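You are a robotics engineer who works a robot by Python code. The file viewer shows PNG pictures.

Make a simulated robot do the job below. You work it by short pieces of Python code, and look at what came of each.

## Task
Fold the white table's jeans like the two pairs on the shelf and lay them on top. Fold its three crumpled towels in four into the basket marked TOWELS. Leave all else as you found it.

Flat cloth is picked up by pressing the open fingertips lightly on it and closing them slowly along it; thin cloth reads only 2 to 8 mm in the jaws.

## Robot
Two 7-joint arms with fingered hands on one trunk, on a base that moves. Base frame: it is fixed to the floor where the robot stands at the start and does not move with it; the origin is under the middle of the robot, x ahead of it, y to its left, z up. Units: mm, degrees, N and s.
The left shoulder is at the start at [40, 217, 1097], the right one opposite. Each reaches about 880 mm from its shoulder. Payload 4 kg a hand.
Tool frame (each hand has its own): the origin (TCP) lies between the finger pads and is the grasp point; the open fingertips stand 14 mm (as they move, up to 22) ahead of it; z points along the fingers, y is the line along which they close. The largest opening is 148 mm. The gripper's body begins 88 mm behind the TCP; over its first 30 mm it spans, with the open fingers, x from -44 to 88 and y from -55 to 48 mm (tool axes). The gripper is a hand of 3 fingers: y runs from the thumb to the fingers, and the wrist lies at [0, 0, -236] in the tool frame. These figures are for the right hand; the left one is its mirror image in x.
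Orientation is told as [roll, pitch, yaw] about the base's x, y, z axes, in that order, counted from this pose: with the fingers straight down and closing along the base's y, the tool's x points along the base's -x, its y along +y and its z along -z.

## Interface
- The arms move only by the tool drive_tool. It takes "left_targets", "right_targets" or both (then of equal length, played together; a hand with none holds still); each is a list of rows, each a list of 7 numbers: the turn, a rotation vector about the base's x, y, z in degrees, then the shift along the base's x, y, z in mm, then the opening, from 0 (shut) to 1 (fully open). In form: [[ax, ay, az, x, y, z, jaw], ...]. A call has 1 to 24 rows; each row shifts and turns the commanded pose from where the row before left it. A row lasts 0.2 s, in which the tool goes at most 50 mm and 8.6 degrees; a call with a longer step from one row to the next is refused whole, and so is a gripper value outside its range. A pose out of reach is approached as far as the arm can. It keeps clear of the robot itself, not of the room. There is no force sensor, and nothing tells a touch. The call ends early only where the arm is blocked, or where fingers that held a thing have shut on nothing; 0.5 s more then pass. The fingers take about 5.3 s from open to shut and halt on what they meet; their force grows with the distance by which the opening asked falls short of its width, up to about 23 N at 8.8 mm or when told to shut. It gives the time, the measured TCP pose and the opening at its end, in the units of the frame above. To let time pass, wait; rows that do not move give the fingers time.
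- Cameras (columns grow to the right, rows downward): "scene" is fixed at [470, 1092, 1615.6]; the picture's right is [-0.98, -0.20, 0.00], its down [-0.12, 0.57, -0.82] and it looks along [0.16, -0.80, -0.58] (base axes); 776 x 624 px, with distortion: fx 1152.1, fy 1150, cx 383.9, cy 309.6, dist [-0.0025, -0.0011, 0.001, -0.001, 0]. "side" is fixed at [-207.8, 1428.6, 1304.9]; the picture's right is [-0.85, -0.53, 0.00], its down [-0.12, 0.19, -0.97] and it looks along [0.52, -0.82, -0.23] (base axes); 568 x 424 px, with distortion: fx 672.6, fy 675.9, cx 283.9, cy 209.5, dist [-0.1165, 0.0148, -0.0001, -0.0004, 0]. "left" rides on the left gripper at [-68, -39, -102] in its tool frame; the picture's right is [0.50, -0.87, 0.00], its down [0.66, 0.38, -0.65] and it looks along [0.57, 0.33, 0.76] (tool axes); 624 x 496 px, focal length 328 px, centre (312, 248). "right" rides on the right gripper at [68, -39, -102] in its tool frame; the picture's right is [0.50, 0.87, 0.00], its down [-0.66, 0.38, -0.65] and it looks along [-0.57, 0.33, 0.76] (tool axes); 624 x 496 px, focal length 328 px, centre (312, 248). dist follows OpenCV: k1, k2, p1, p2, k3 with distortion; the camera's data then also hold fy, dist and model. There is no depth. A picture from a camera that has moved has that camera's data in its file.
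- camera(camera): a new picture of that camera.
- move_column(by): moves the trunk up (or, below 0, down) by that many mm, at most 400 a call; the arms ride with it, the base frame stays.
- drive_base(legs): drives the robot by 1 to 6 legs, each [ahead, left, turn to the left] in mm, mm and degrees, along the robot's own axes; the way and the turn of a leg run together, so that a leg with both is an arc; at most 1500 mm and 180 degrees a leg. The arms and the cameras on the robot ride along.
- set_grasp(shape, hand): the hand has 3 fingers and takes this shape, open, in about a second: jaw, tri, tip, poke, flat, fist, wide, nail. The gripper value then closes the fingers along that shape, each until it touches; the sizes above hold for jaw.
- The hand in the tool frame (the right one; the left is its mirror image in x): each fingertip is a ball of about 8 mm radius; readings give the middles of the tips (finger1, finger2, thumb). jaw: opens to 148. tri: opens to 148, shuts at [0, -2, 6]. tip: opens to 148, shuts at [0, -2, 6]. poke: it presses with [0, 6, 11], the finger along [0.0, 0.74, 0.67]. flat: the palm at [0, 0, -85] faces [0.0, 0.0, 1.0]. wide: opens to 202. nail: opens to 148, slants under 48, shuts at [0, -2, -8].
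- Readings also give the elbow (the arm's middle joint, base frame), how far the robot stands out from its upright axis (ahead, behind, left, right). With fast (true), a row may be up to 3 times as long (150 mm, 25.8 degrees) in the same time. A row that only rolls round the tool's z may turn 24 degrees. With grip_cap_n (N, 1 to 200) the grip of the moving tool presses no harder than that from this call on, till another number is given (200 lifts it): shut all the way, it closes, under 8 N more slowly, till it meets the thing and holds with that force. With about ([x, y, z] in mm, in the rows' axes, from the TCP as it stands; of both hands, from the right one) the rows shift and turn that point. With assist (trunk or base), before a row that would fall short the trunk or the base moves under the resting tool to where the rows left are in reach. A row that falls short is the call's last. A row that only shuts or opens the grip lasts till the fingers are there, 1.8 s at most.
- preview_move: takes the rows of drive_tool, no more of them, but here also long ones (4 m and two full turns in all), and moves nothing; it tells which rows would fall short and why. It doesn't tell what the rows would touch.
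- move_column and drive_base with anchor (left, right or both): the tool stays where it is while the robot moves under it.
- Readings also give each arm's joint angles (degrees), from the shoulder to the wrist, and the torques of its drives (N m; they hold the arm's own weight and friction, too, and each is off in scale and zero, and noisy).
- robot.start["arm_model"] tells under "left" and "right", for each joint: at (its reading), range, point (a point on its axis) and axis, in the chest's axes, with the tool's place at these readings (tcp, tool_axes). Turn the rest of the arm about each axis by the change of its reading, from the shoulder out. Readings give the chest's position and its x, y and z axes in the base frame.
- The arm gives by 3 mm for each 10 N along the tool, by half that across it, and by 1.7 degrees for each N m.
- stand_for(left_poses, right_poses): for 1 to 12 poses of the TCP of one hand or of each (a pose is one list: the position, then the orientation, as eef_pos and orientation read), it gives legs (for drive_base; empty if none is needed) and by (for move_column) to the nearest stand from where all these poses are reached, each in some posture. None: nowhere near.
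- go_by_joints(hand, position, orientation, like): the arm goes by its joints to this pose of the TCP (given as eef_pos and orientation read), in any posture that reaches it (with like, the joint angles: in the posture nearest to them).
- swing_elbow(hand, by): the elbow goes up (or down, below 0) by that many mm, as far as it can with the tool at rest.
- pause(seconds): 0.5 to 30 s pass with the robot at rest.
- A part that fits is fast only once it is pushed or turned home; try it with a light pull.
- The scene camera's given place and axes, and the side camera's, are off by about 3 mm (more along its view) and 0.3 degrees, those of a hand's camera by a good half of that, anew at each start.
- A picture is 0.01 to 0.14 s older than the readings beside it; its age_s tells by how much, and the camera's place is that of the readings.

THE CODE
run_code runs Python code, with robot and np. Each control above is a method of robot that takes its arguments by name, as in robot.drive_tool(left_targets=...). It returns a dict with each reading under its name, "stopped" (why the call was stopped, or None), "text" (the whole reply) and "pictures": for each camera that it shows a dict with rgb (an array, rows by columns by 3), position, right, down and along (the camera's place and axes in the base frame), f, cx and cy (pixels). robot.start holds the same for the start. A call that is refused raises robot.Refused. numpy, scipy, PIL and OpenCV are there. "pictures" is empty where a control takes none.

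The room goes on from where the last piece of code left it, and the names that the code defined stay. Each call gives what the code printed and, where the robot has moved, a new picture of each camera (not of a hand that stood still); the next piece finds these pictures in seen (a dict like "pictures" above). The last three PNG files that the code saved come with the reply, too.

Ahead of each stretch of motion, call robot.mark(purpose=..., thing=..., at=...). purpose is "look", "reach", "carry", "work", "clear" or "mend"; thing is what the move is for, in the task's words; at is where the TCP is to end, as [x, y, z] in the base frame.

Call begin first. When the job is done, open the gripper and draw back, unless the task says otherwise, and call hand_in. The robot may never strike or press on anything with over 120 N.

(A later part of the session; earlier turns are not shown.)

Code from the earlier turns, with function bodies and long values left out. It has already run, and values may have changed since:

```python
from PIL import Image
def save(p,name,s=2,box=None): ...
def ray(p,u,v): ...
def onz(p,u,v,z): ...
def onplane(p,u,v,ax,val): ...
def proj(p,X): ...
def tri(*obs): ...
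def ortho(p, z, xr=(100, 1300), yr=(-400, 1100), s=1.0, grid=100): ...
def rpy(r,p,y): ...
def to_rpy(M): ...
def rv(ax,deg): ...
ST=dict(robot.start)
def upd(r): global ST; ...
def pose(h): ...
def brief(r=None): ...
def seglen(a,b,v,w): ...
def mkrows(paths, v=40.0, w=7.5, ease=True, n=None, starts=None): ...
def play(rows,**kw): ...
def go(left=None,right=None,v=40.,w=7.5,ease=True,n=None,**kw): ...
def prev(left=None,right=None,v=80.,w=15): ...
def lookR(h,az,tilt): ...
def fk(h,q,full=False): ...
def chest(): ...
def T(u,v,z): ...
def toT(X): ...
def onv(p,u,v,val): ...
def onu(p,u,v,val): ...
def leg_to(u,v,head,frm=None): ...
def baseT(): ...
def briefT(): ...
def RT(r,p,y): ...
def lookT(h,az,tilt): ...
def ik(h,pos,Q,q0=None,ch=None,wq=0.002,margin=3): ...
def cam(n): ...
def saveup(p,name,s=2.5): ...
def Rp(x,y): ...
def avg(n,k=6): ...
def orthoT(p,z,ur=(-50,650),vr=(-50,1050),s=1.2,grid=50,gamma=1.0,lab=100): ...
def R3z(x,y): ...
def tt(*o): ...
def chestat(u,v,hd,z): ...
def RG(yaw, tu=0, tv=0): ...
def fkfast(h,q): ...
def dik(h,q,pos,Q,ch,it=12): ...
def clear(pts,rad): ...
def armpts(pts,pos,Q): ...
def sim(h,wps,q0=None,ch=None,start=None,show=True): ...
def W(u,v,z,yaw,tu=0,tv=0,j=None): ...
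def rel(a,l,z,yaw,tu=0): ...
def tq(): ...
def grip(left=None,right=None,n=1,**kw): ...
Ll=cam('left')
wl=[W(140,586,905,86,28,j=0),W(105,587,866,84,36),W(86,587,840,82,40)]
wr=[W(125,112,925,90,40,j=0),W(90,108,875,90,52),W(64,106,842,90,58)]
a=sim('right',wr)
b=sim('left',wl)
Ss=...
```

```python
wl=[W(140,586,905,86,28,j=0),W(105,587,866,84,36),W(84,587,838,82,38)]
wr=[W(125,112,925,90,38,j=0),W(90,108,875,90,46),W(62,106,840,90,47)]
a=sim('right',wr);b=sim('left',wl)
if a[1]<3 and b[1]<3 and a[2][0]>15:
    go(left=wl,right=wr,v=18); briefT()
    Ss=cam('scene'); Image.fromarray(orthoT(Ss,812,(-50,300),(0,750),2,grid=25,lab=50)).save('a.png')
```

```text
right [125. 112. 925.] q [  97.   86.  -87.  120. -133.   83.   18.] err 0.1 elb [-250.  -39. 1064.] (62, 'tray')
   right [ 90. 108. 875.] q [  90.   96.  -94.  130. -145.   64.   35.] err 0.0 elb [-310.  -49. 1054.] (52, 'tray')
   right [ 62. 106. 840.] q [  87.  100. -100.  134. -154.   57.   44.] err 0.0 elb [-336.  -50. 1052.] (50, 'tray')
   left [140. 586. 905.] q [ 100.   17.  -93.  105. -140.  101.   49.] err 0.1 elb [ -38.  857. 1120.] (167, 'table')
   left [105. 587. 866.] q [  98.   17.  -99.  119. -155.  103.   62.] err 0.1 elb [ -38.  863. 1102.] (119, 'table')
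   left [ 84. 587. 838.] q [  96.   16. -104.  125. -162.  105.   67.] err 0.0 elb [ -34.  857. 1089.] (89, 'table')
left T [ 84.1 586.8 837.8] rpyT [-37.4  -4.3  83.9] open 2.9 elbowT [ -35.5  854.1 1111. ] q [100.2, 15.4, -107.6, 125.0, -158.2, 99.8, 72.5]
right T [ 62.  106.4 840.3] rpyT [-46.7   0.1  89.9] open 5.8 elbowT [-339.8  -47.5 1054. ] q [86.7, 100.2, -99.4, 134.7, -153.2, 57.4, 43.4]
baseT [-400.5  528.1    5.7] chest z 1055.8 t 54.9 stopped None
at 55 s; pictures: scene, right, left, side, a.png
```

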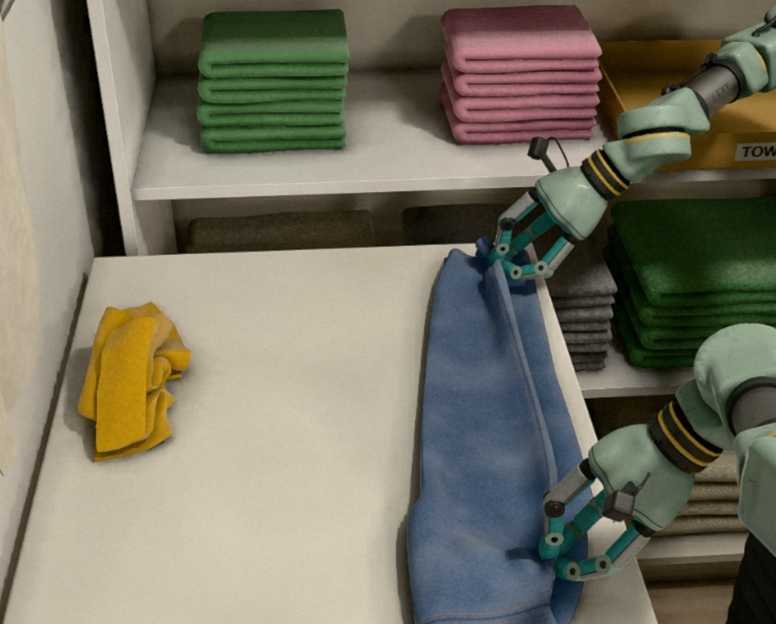

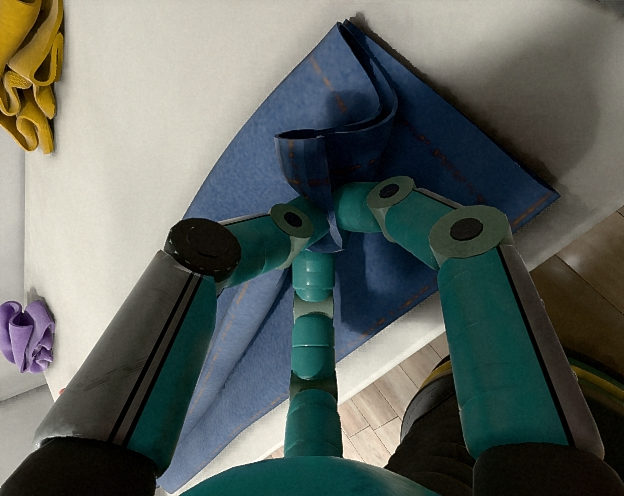

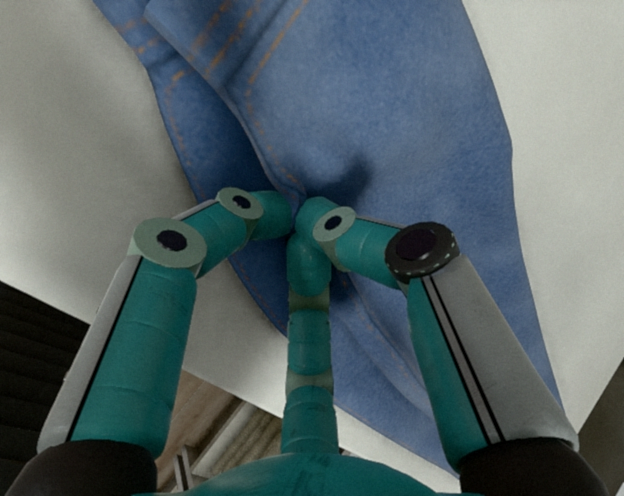

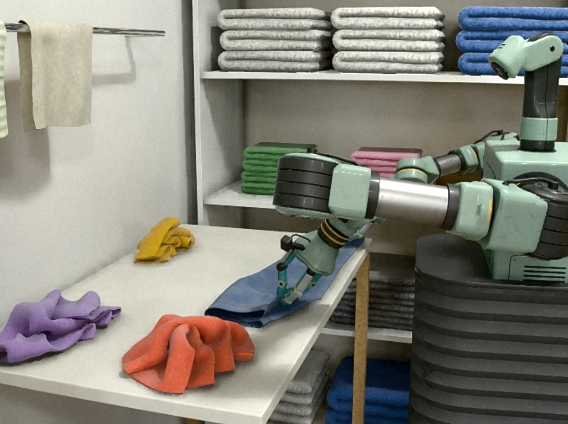

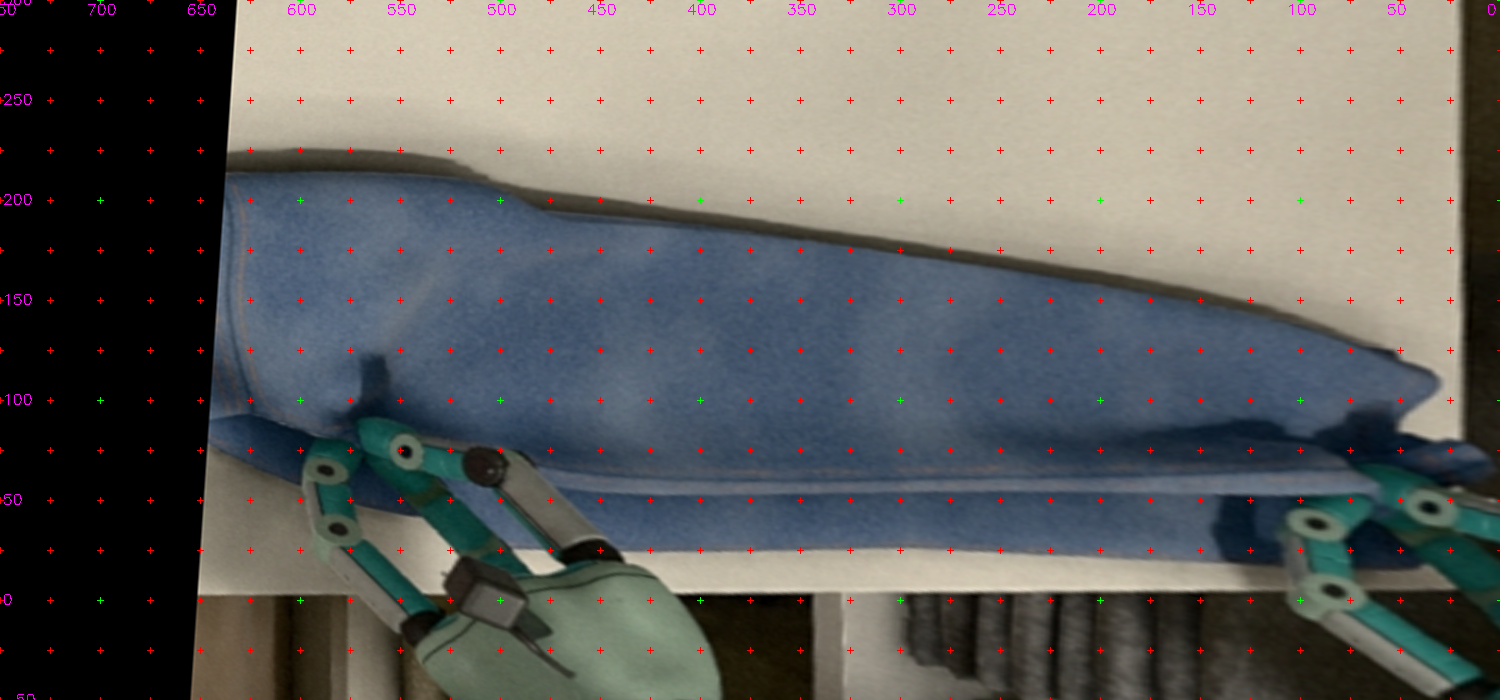

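```python
go(left=[W(71,588,831,82,36,j=0)],right=[W(46,106,830,90,45,j=0)],v=10)
robot.mark(purpose='clear',thing='jeans',at=list(T(40,120,920)))
grip(0.22,0.22,1)
wl=[W(45,590,856,82,28,j=0.3),W(60,600,930,85,15,j=0.36)]
wr=[W(22,108,852,90,38,j=0.3),W(40,125,925,90,20,j=0.36)]
a=sim('right',wr);b=sim('left',wl)
if a[1]<3 and b[1]<3 and a[2][0]>15:
    go(left=wl,right=wr,v=25); briefT()
    Ss=cam('scene'); Image.fromarray(orthoT(Ss,812,(-50,300),(0,750),2,grid=25,lab=50)).save('a.png')
```

```text
right [ 22. 108. 852.] q [  86.  102.  -91.  137. -140.   69.   31.] err 0.0 elb [-352.  -50. 1058.] (54, 'tray')
   right [ 40. 125. 925.] q [  92.   86.  -73.  123. -129.  111.    6.] err 0.0 elb [-252.  -39. 1066.] (58, 'tray')
   left [ 45. 590. 856.] q [ 102.   17. -102.  126. -144.  100.   67.] err 0.0 elb [ -43.  862. 1126.] (103, 'table')
   left [ 60. 600. 930.] q [ 108.   20.  -94.  111. -120.  102.   48.] err 0.1 elb [ -58.  873. 1167.] (147, 'table')
left T [ 59.6 599.9 929.5] rpyT [-14.7  -1.5  85. ] open 52.5 elbowT [ -56.5  875.4 1166. ] q [108.2, 19.3, -92.9, 111.2, -120.3, 103.6, 48.6]
right T [ 40.2 124.9 925.1] rpyT [-20.   -0.1  89.9] open 53.4 elbowT [-255.1  -37.6 1067. ] q [90.8, 86.8, -71.3, 123.7, -129.0, 111.3, 6.0]
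baseT [-400.5  528.1    5.7] chest z 1055.7 t 59.1 stopped None
at 59 s; pictures: scene, right, left, side, a.png
```

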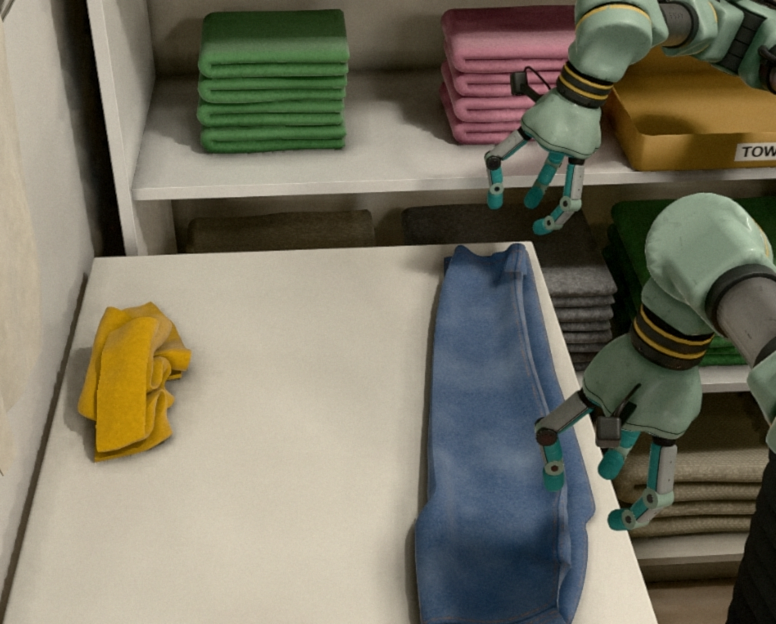

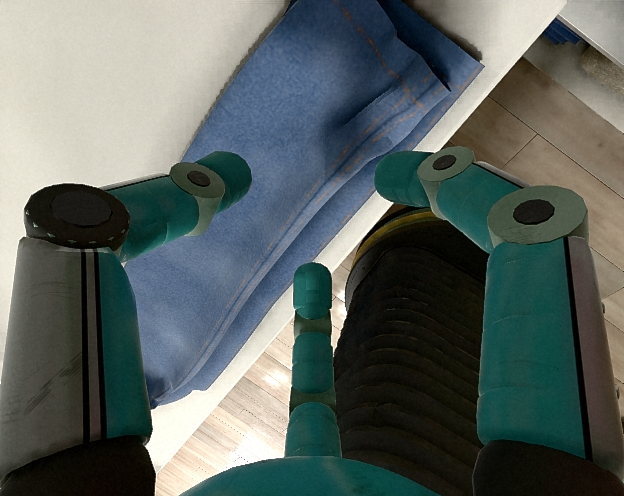

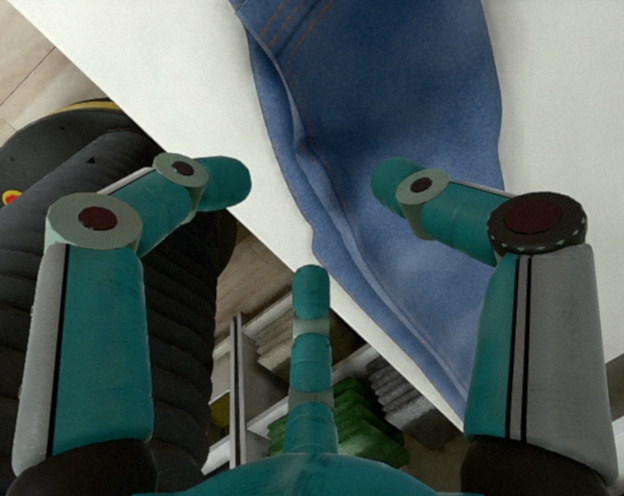

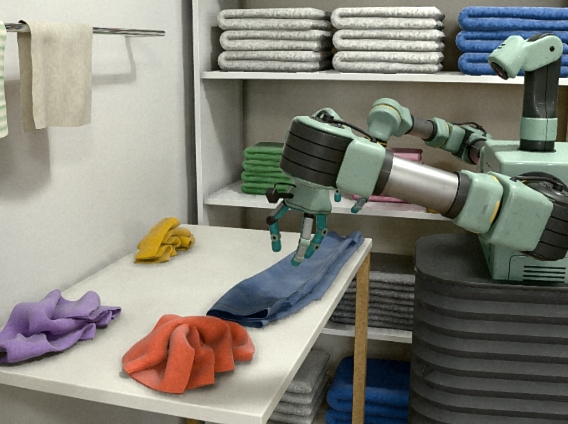

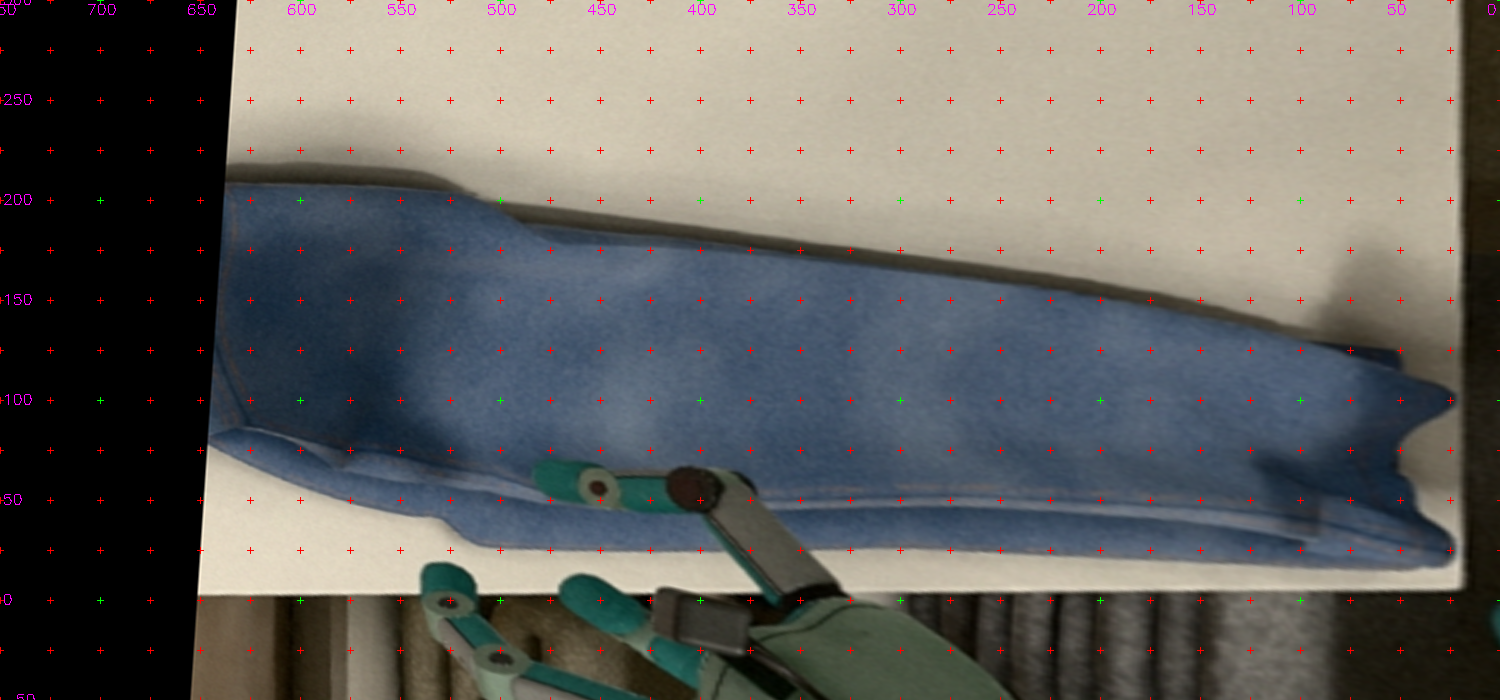

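```python
wr=[W(62,100,915,45,8,4,j=0.42),W(72,70,862,0,0,8,j=0.42)]
wl=[W(70,700,965,85,10,j=0.55),W(70,790,990,85,5,j=0.55)]
a=sim('right',wr+[W(72,70,818,0,0,8),W(72,100,890,0,0,0),W(74,235,965,0,0,-15),W(76,360,900,0,0,-35),W(76,405,845,0,0,-45)]);b=sim('left',wl)
if a[1]<3 and b[1]<3 and a[2][0]>15:
    robot.mark(purpose='reach',thing='hems of the jeans',at=list(T(72,70,818)))
    go(left=wl,right=wr,w=8.3); briefT()
    Rr=cam('right'); Image.fromarray(orthoT(Rr,808,(-25,200),(0,250),5,grid=25,lab=50)).save('a.png')
```

```text
right [ 62. 100. 915.] q [  89.   80.  -72.  105. -128.  122.   34.] err 0.0 elb [-213.  -28. 1063.] (62, 'tray')
   right [ 72.  70. 862.] q [  81.   77.  -71.   91. -126.  121.   68.] err 0.0 elb [-197.  -21. 1047.] (47, 'tray')
   right [ 72.  70. 818.] q [  74.   77.  -71.   91. -122.  111.   73.] err 0.0 elb [-201.  -22. 1035.] (35, 'tray')
   right [ 72. 100. 890.] q [  88.   73.  -74.   98. -136.  131.   73.] err 0.0 elb [-175.  -11. 1058.] (42, 'tray')
   right [ 74. 235. 965.] q [ 106.   52.  -86.  107. -150.  156.   83.] err 0.0 elb [ -77.   71. 1125.] (56, 'pink')
   right [ 76. 360. 900.] q [ 102.   25. -100.  102. -159.  163.   98.] err 0.0 elb [   9.  225. 1121.] (104, 'up1')
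   right [ 76. 405. 845.] q [  97.   11. -108.   93. -161.  163.  102.] err 0.0 elb [  24.  308. 1090.] (86, 'table')
   left [ 70. 700. 965.] q [ 113.   32.  -95.  107. -113.  106.   29.] err 0.0 elb [-101.  947. 1180.] (213, 'table')
   left [ 70. 790. 990.] q [ 118.   41. -100.  100. -109.  112.   10.] err 0.0 elb [-143.  990. 1190.] (246, 'table')
left T [ 70.8 790.3 990.6] rpyT [-5.1 -0.6 85. ] open 80.3 elbowT [-143.3  993.7 1191. ] q [118.1, 41.2, -99.6, 100.6, -108.9, 112.4, 10.8]
right T [ 72.5  69.6 862.5] rpyT [7.9 0.5 0.1] open 61.4 elbowT [-199.4  -19.8 1053. ] q [83.3, 77.7, -73.8, 90.6, -124.9, 120.4, 68.2]
baseT [-400.5  528.1    5.7] chest z 1056.3 t 62.2 stopped None
at 62 s; pictures: scene, right, left, side, a.png
```

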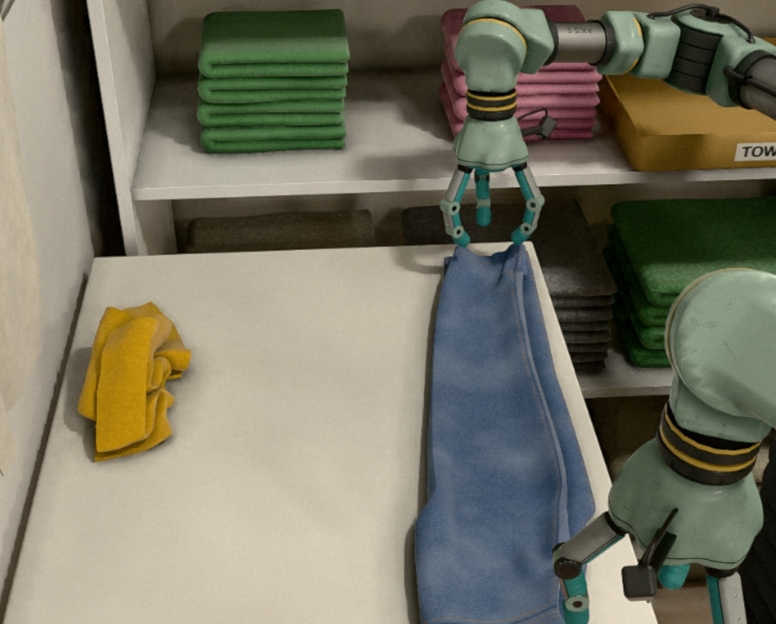

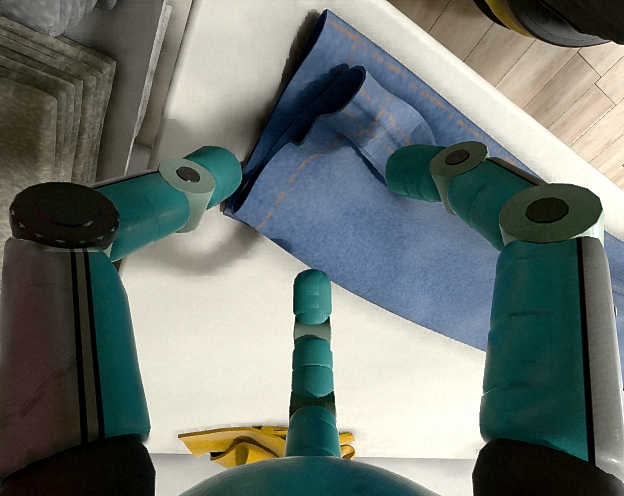

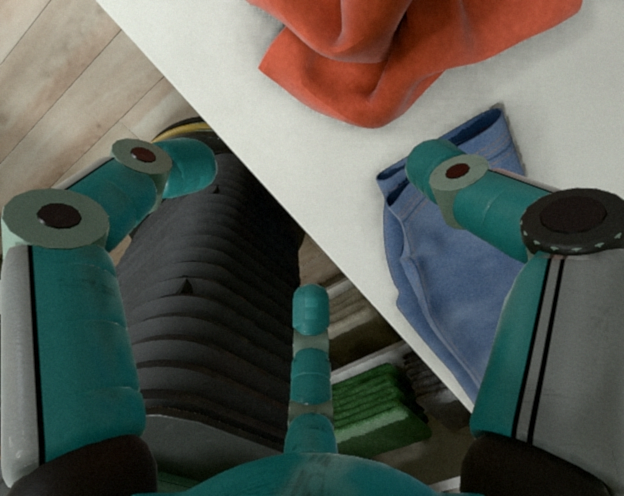

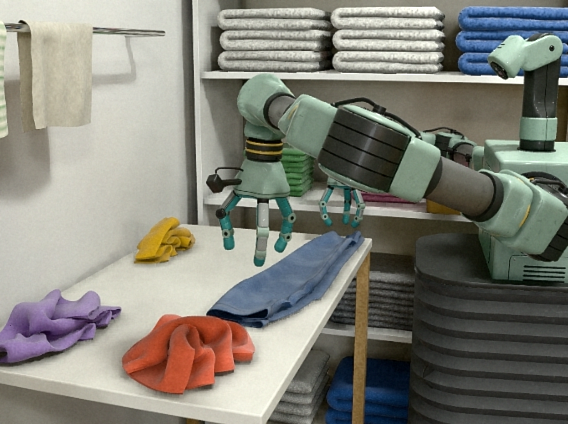

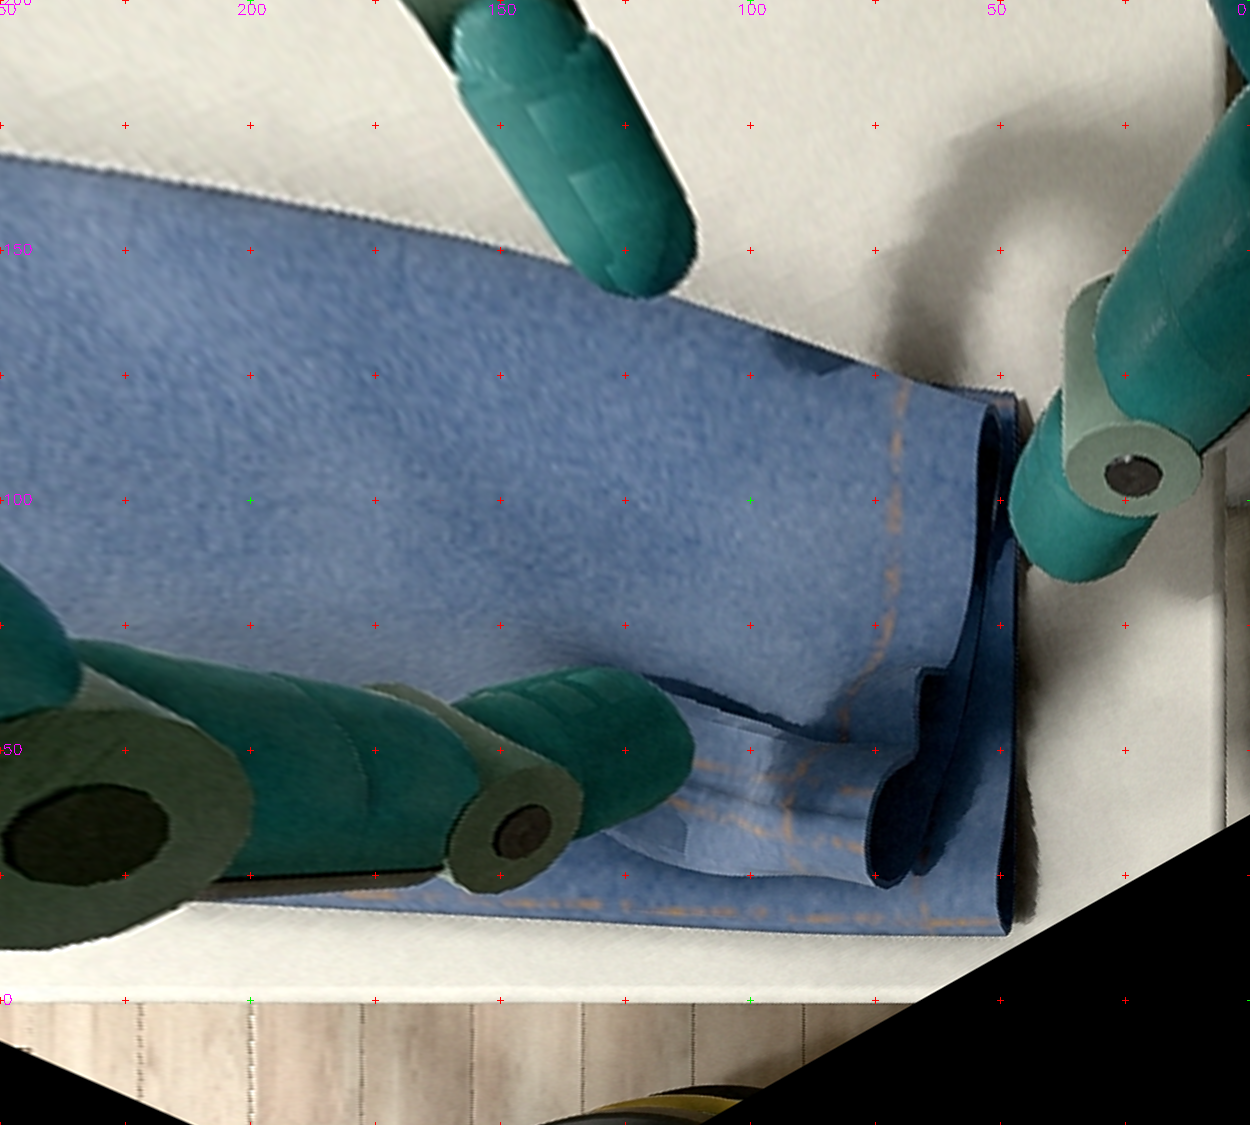

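```python
go(right=[W(72,72,819,0,0,8)],v=14); briefT(); tq()
play({'right':[[0,0,0,0,0,-0.25,0.0]]*12}); grip(right=0); briefT(); print(ST['right_fingertips']); tq()
```

```text
left T [ 70.7 790.1 990.8] rpyT [-5.2 -0.7 85. ] open 80.3 elbowT [-143.5  992.8 1191. ] q [118.1, 41.2, -99.6, 100.6, -108.9, 112.4, 10.9]
right T [ 72.   71.6 820.5] rpyT [ 7.7 -0.1  0.1] open 61.8 elbowT [-203.8  -20.6 1041. ] q [76.3, 78.3, -73.2, 92.0, -121.3, 110.6, 73.3]
baseT [-400.5  528.1    5.7] chest z 1056.4 t 63.7 stopped None
tq [13.8, -3.01, 6.14, -2.07, -0.13, -0.12, -0.07] [6.78, 3.87, 3.62, 0.42, 0.42, 0.2, -0.05]
left T [ 70.5 790.4 990.8] rpyT [-5.2 -0.6 85. ] open 80.3 elbowT [-143.5  992.8 1191. ] q [118.1, 41.1, -99.7, 100.5, -108.9, 112.4, 10.8]
right T [ 71.9  72.5 819.3] rpyT [ 8.  -0.2 -0.3] open 5.1 elbowT [-205.   -21.3 1041. ] q [75.8, 78.4, -72.9, 92.0, -120.7, 109.8, 73.9]
baseT [-400.5  528.1    5.7] chest z 1056.3 t 69.1 stopped None
[[8.5, 7.4, 6.4], [-10.1, 6.1, 6.6], [-0.2, -8.8, 4.9]]
tq [14.15, -2.94, 6.19, -2.48, 0.0, -0.14, -0.01] [6.4, 3.82, 2.98, -0.2, 0.01, 0.12, -0.07]
at 69 s; pictures: scene, right, side
```

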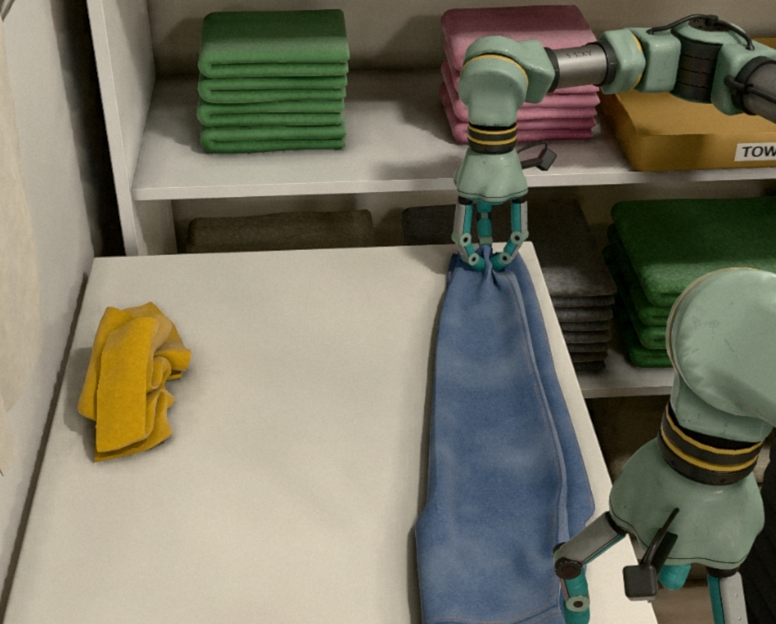

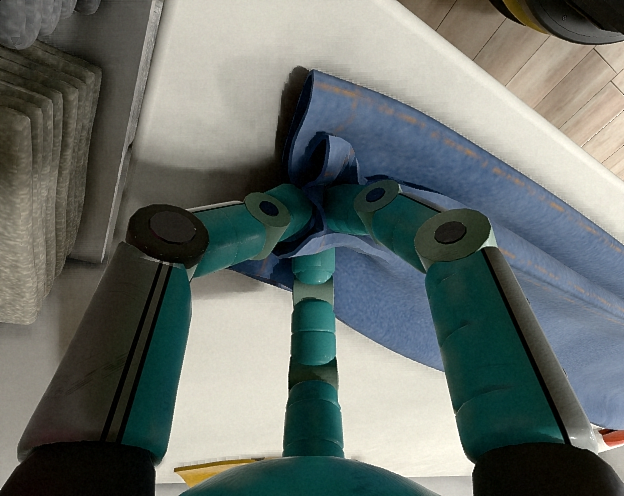

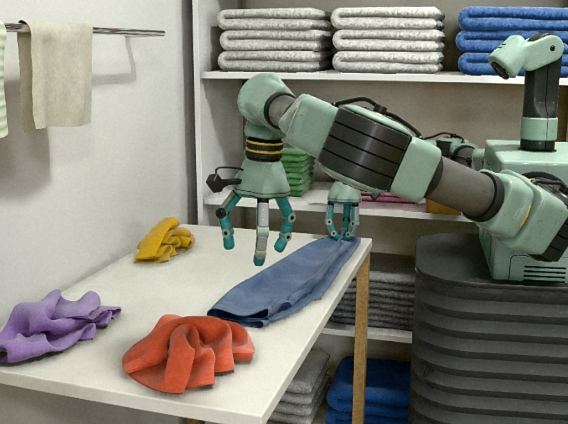

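```python
robot.mark(purpose='work',thing='jeans: fold the hems up by a third',at=list(T(76,405,845)))
go(right=[W(72,80,852,0,0,4,j=0),W(72,104,895,0,0,-2)],v=18); briefT(); print(ST['right_fingertips'])
save(cam('side'),'a.png',7,(270,170,400,300))
```

```text
left T [ 70.8 790.  990.3] rpyT [-5.2 -0.7 85. ] open 80.3 elbowT [-143.5  992.8 1191. ] q [118.1, 41.2, -99.6, 100.7, -108.9, 112.4, 10.9]
right T [ 71.4 103.8 891.8] rpyT [-2.   0.3  0.2] open 5.1 elbowT [-175.3   -7.7 1064. ] q [89.9, 73.5, -76.2, 100.3, -137.7, 132.2, 73.8]
baseT [-400.5  528.1    5.7] chest z 1056.3 t 70.9 stopped None
[[7.4, 6.4, 5.4], [-10.1, 6.1, 6.6], [-0.2, -8.8, 4.9]]
at 71 s; pictures: scene, right, side, a.png
```

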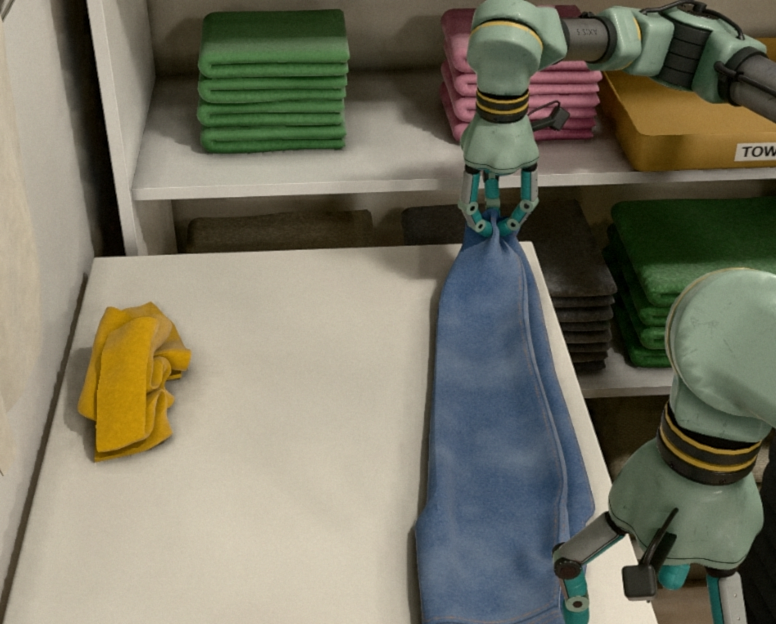

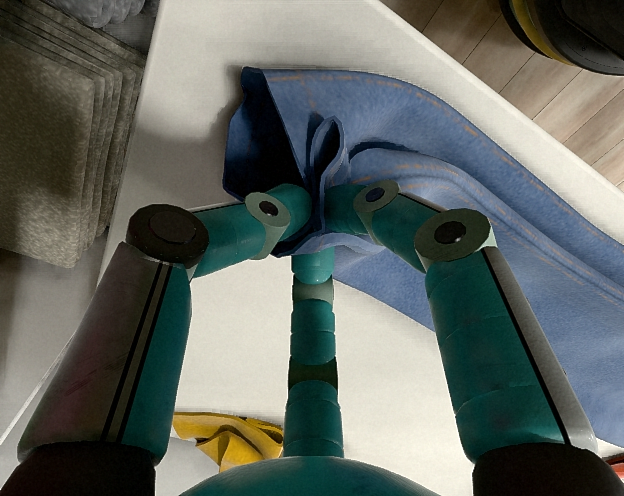

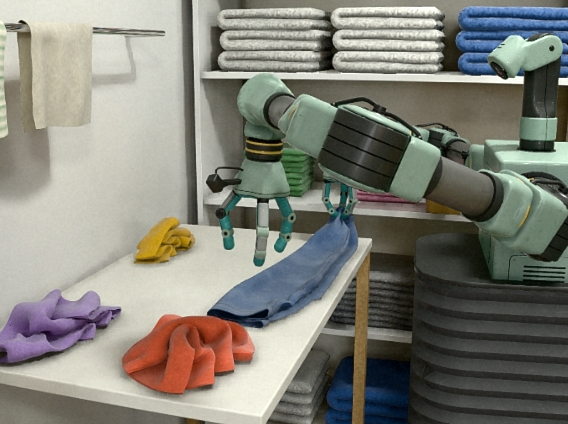

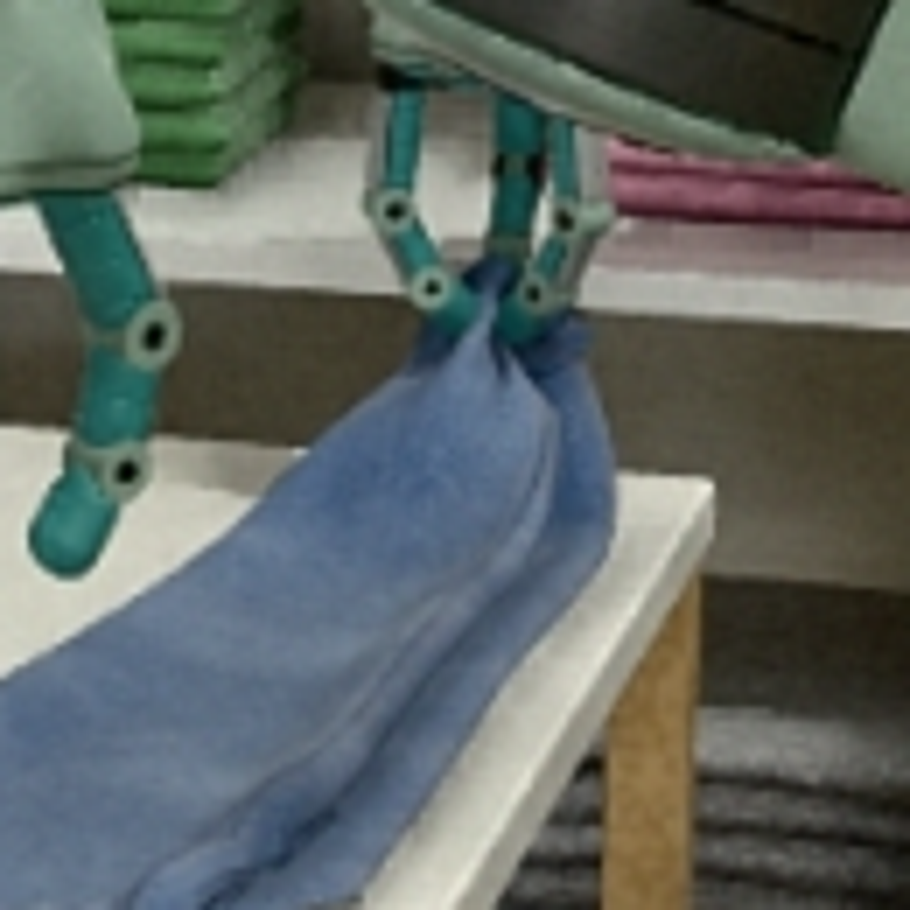

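```python
wr=[W(73,160,938,0,0,-8,j=0),W(74,240,956,0,0,-16),W(76,320,938,0,0,-27),W(78,370,898,0,0,-35),W(80,394,852,0,0,-40)]
a=sim('right',wr)
if a[1]<3 and a[2][0]>15:
    go(right=wr,v=22); briefT()
    Ss=cam('scene'); Image.fromarray(orthoT(Ss,812,(-50,300),(0,750),2,grid=25,lab=50)).save('a.png')
    Rr=cam('right'); Image.fromarray(orthoT(Rr,815,(-25,250),(200,750),2.6,grid=25,lab=50)).save('b.png')
    save(cam('side'),'c.png',7,(200,190,400,340))
```

```text
right [ 73. 160. 938.] q [ 100.   65.  -81.  105. -146.  146.   77.] err 0.0 elb [-130.   18. 1091.] (58, 'pink')
   right [ 74. 240. 956.] q [ 105.   52.  -87.  108. -151.  155.   85.] err 0.0 elb [ -72.   75. 1121.] (81, 'up1')
   right [ 76. 320. 938.] q [ 105.   35.  -94.  106. -155.  161.   93.] err 0.0 elb [ -17.  164. 1136.] (108, 'up1')
   right [ 78. 370. 898.] q [ 101.   23. -100.  101. -159.  163.   98.] err 0.0 elb [  12.  235. 1120.] (152, 'table')
   right [ 80. 394. 852.] q [  96.   16. -103.   96. -162.  162.  101.] err 0.0 elb [  23.  278. 1088.] (100, 'table')
left T [ 70.5 791.6 990. ] rpyT [-5.2 -0.6 85. ] open 80.3 elbowT [-144.2  994.  1191. ] q [118.2, 41.3, -99.6, 100.9, -108.9, 112.4, 11.0]
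right T [ 80.3 394.6 851.8] rpyT [-40.3  -0.3   0.1] open 5.1 elbowT [  16.4  293.2 1138. ] q [105.1, 13.9, -115.8, 97.8, -133.1, 135.8, 123.2]
baseT [-400.5  528.1    5.7] chest z 1056.2 t 75.6 stopped None
at 76 s; pictures: scene, right, side, a.png, b.png, c.png
```

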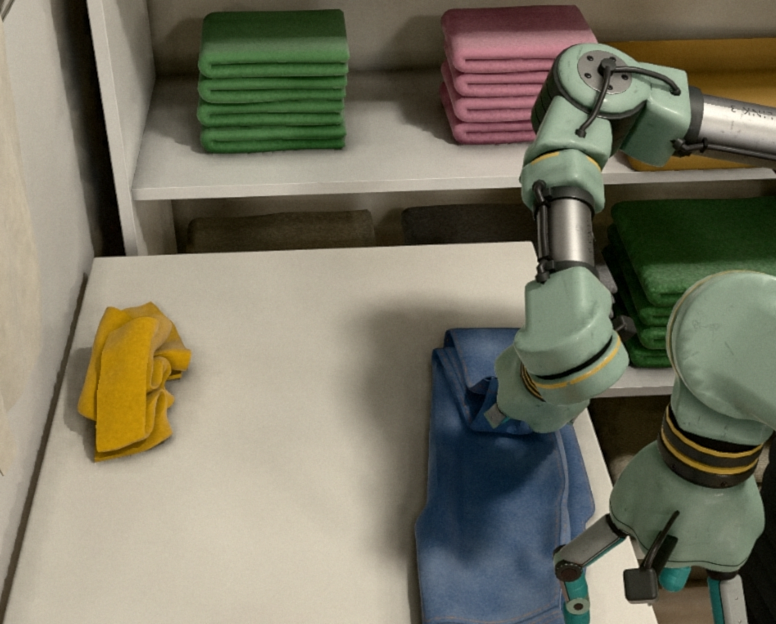

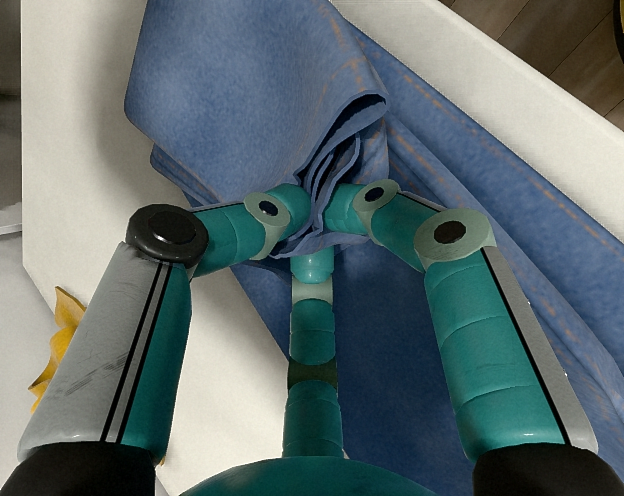

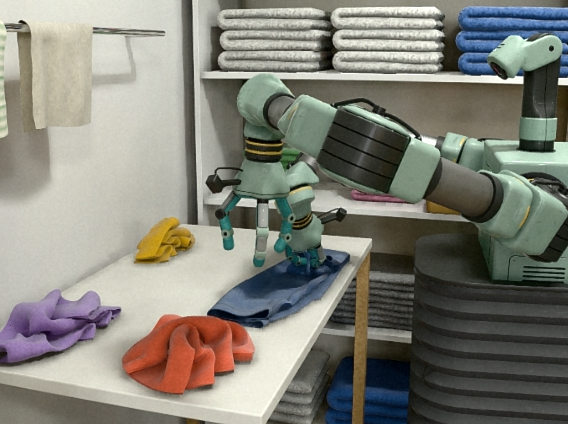

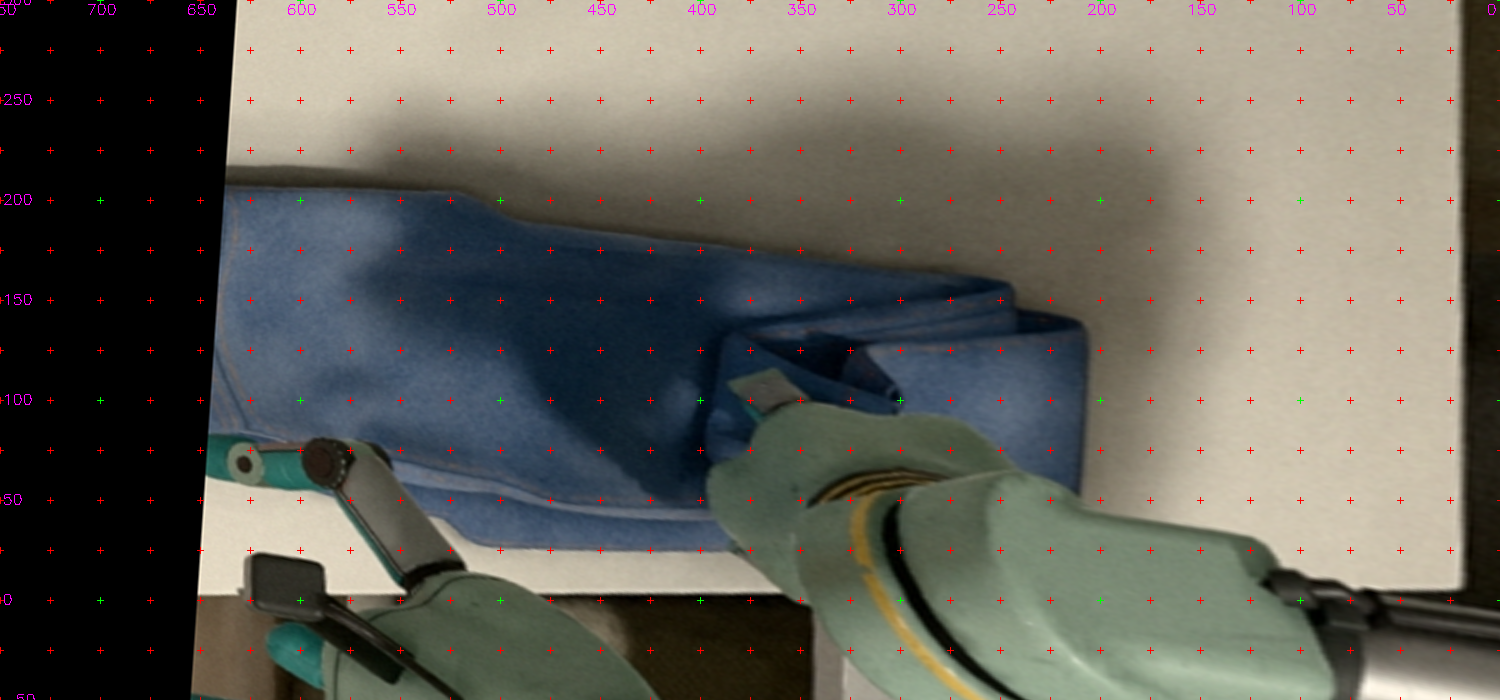

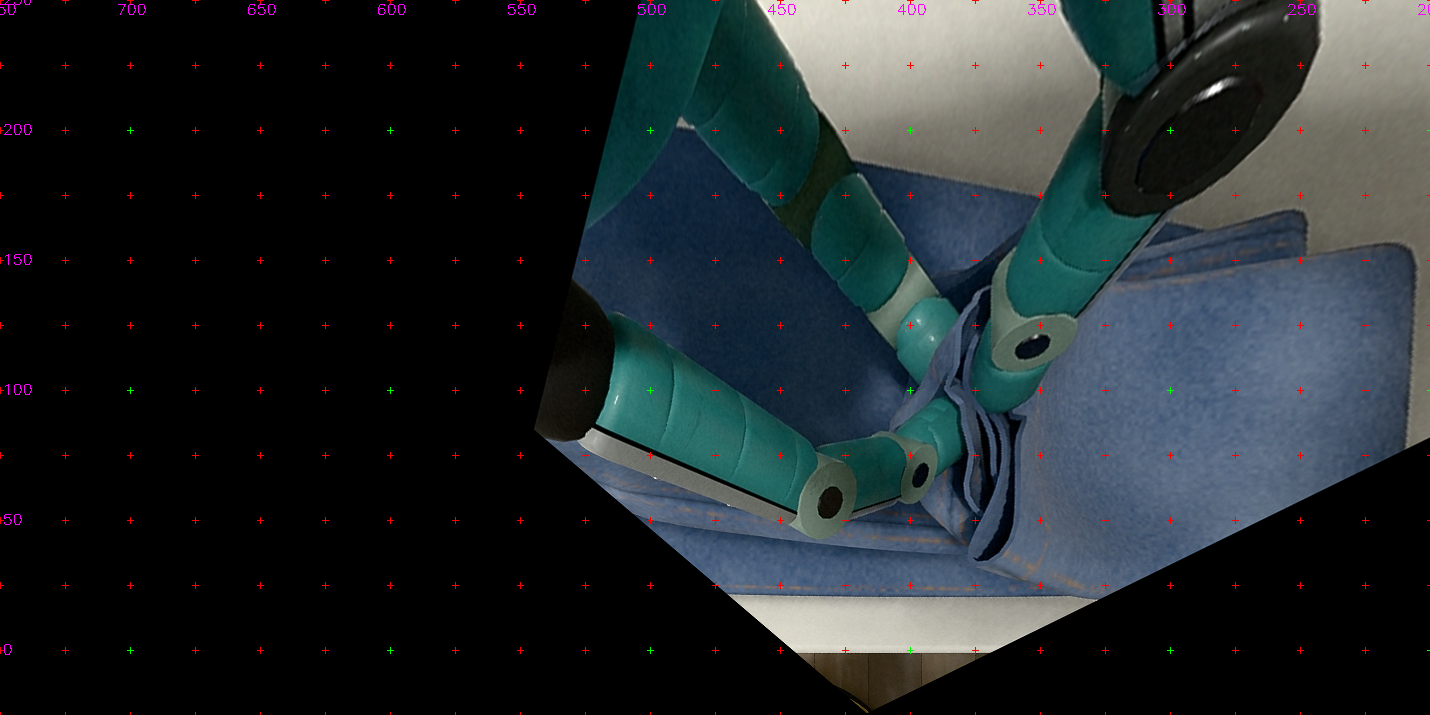

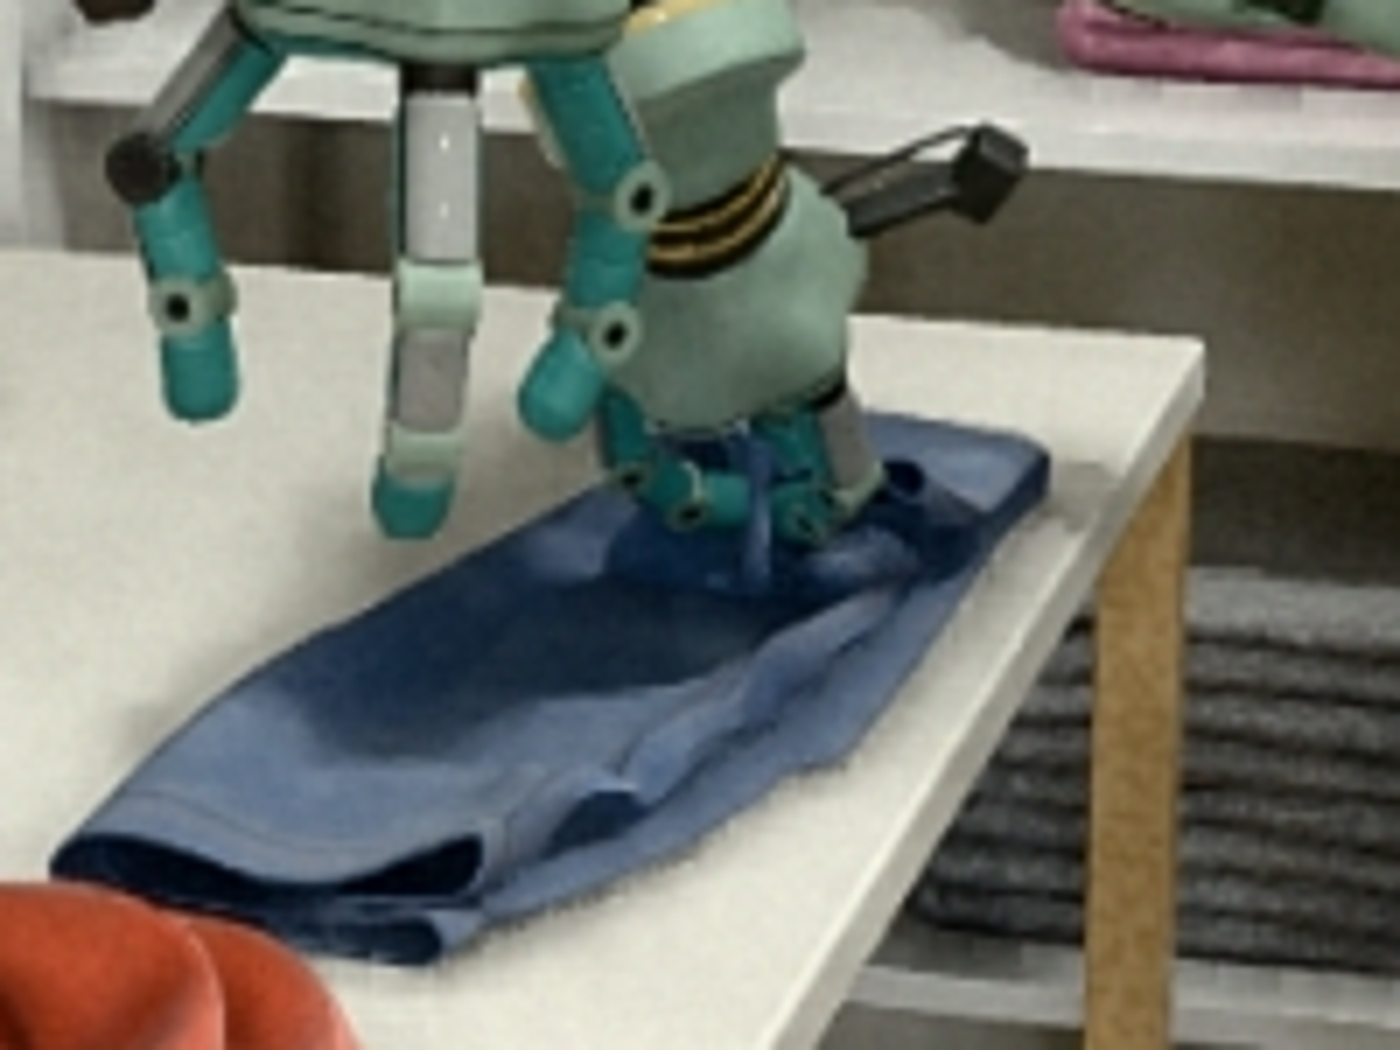

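```python
go(right=[W(82,416,834,0,0,-44,j=0)],v=10)
robot.mark(purpose='clear',thing='jeans',at=list(T(90,500,920)))
grip(right=0.2)
go(right=[W(82,445,836,0,0,-42,j=0.2),W(84,470,860,0,0,-35,j=0.3),W(95,500,925,10,0,-15,j=0.4)],v=20); briefT()
Ss=cam('scene'); Image.fromarray(orthoT(Ss,815,(-50,300),(0,750),2,grid=25,lab=50)).save('a.png')
Ll=cam('left'); Image.fromarray(orthoT(Ll,815,(-25,250),(300,800),2.6,grid=25,lab=50)).save('b.png')
save(cam('side'),'c.png',7,(200,190,400,340))
```

```text
left T [ 70.6 791.9 989.9] rpyT [-5.2 -0.6 85. ] open 80.3 elbowT [-144.2  994.  1191. ] q [118.2, 41.3, -99.6, 100.9, -108.9, 112.4, 11.0]
right T [ 95.4 499.6 925.3] rpyT [-14.7   2.7   9.5] open 58.9 elbowT [  11.8  291.3 1158. ] q [106.8, 14.5, -96.7, 89.5, -122.6, 128.5, 113.3]
baseT [-400.5  528.1    5.7] chest z 1056.1 t 80.1 stopped None
at 80 s; pictures: scene, right, side, a.png, b.png, c.png
```

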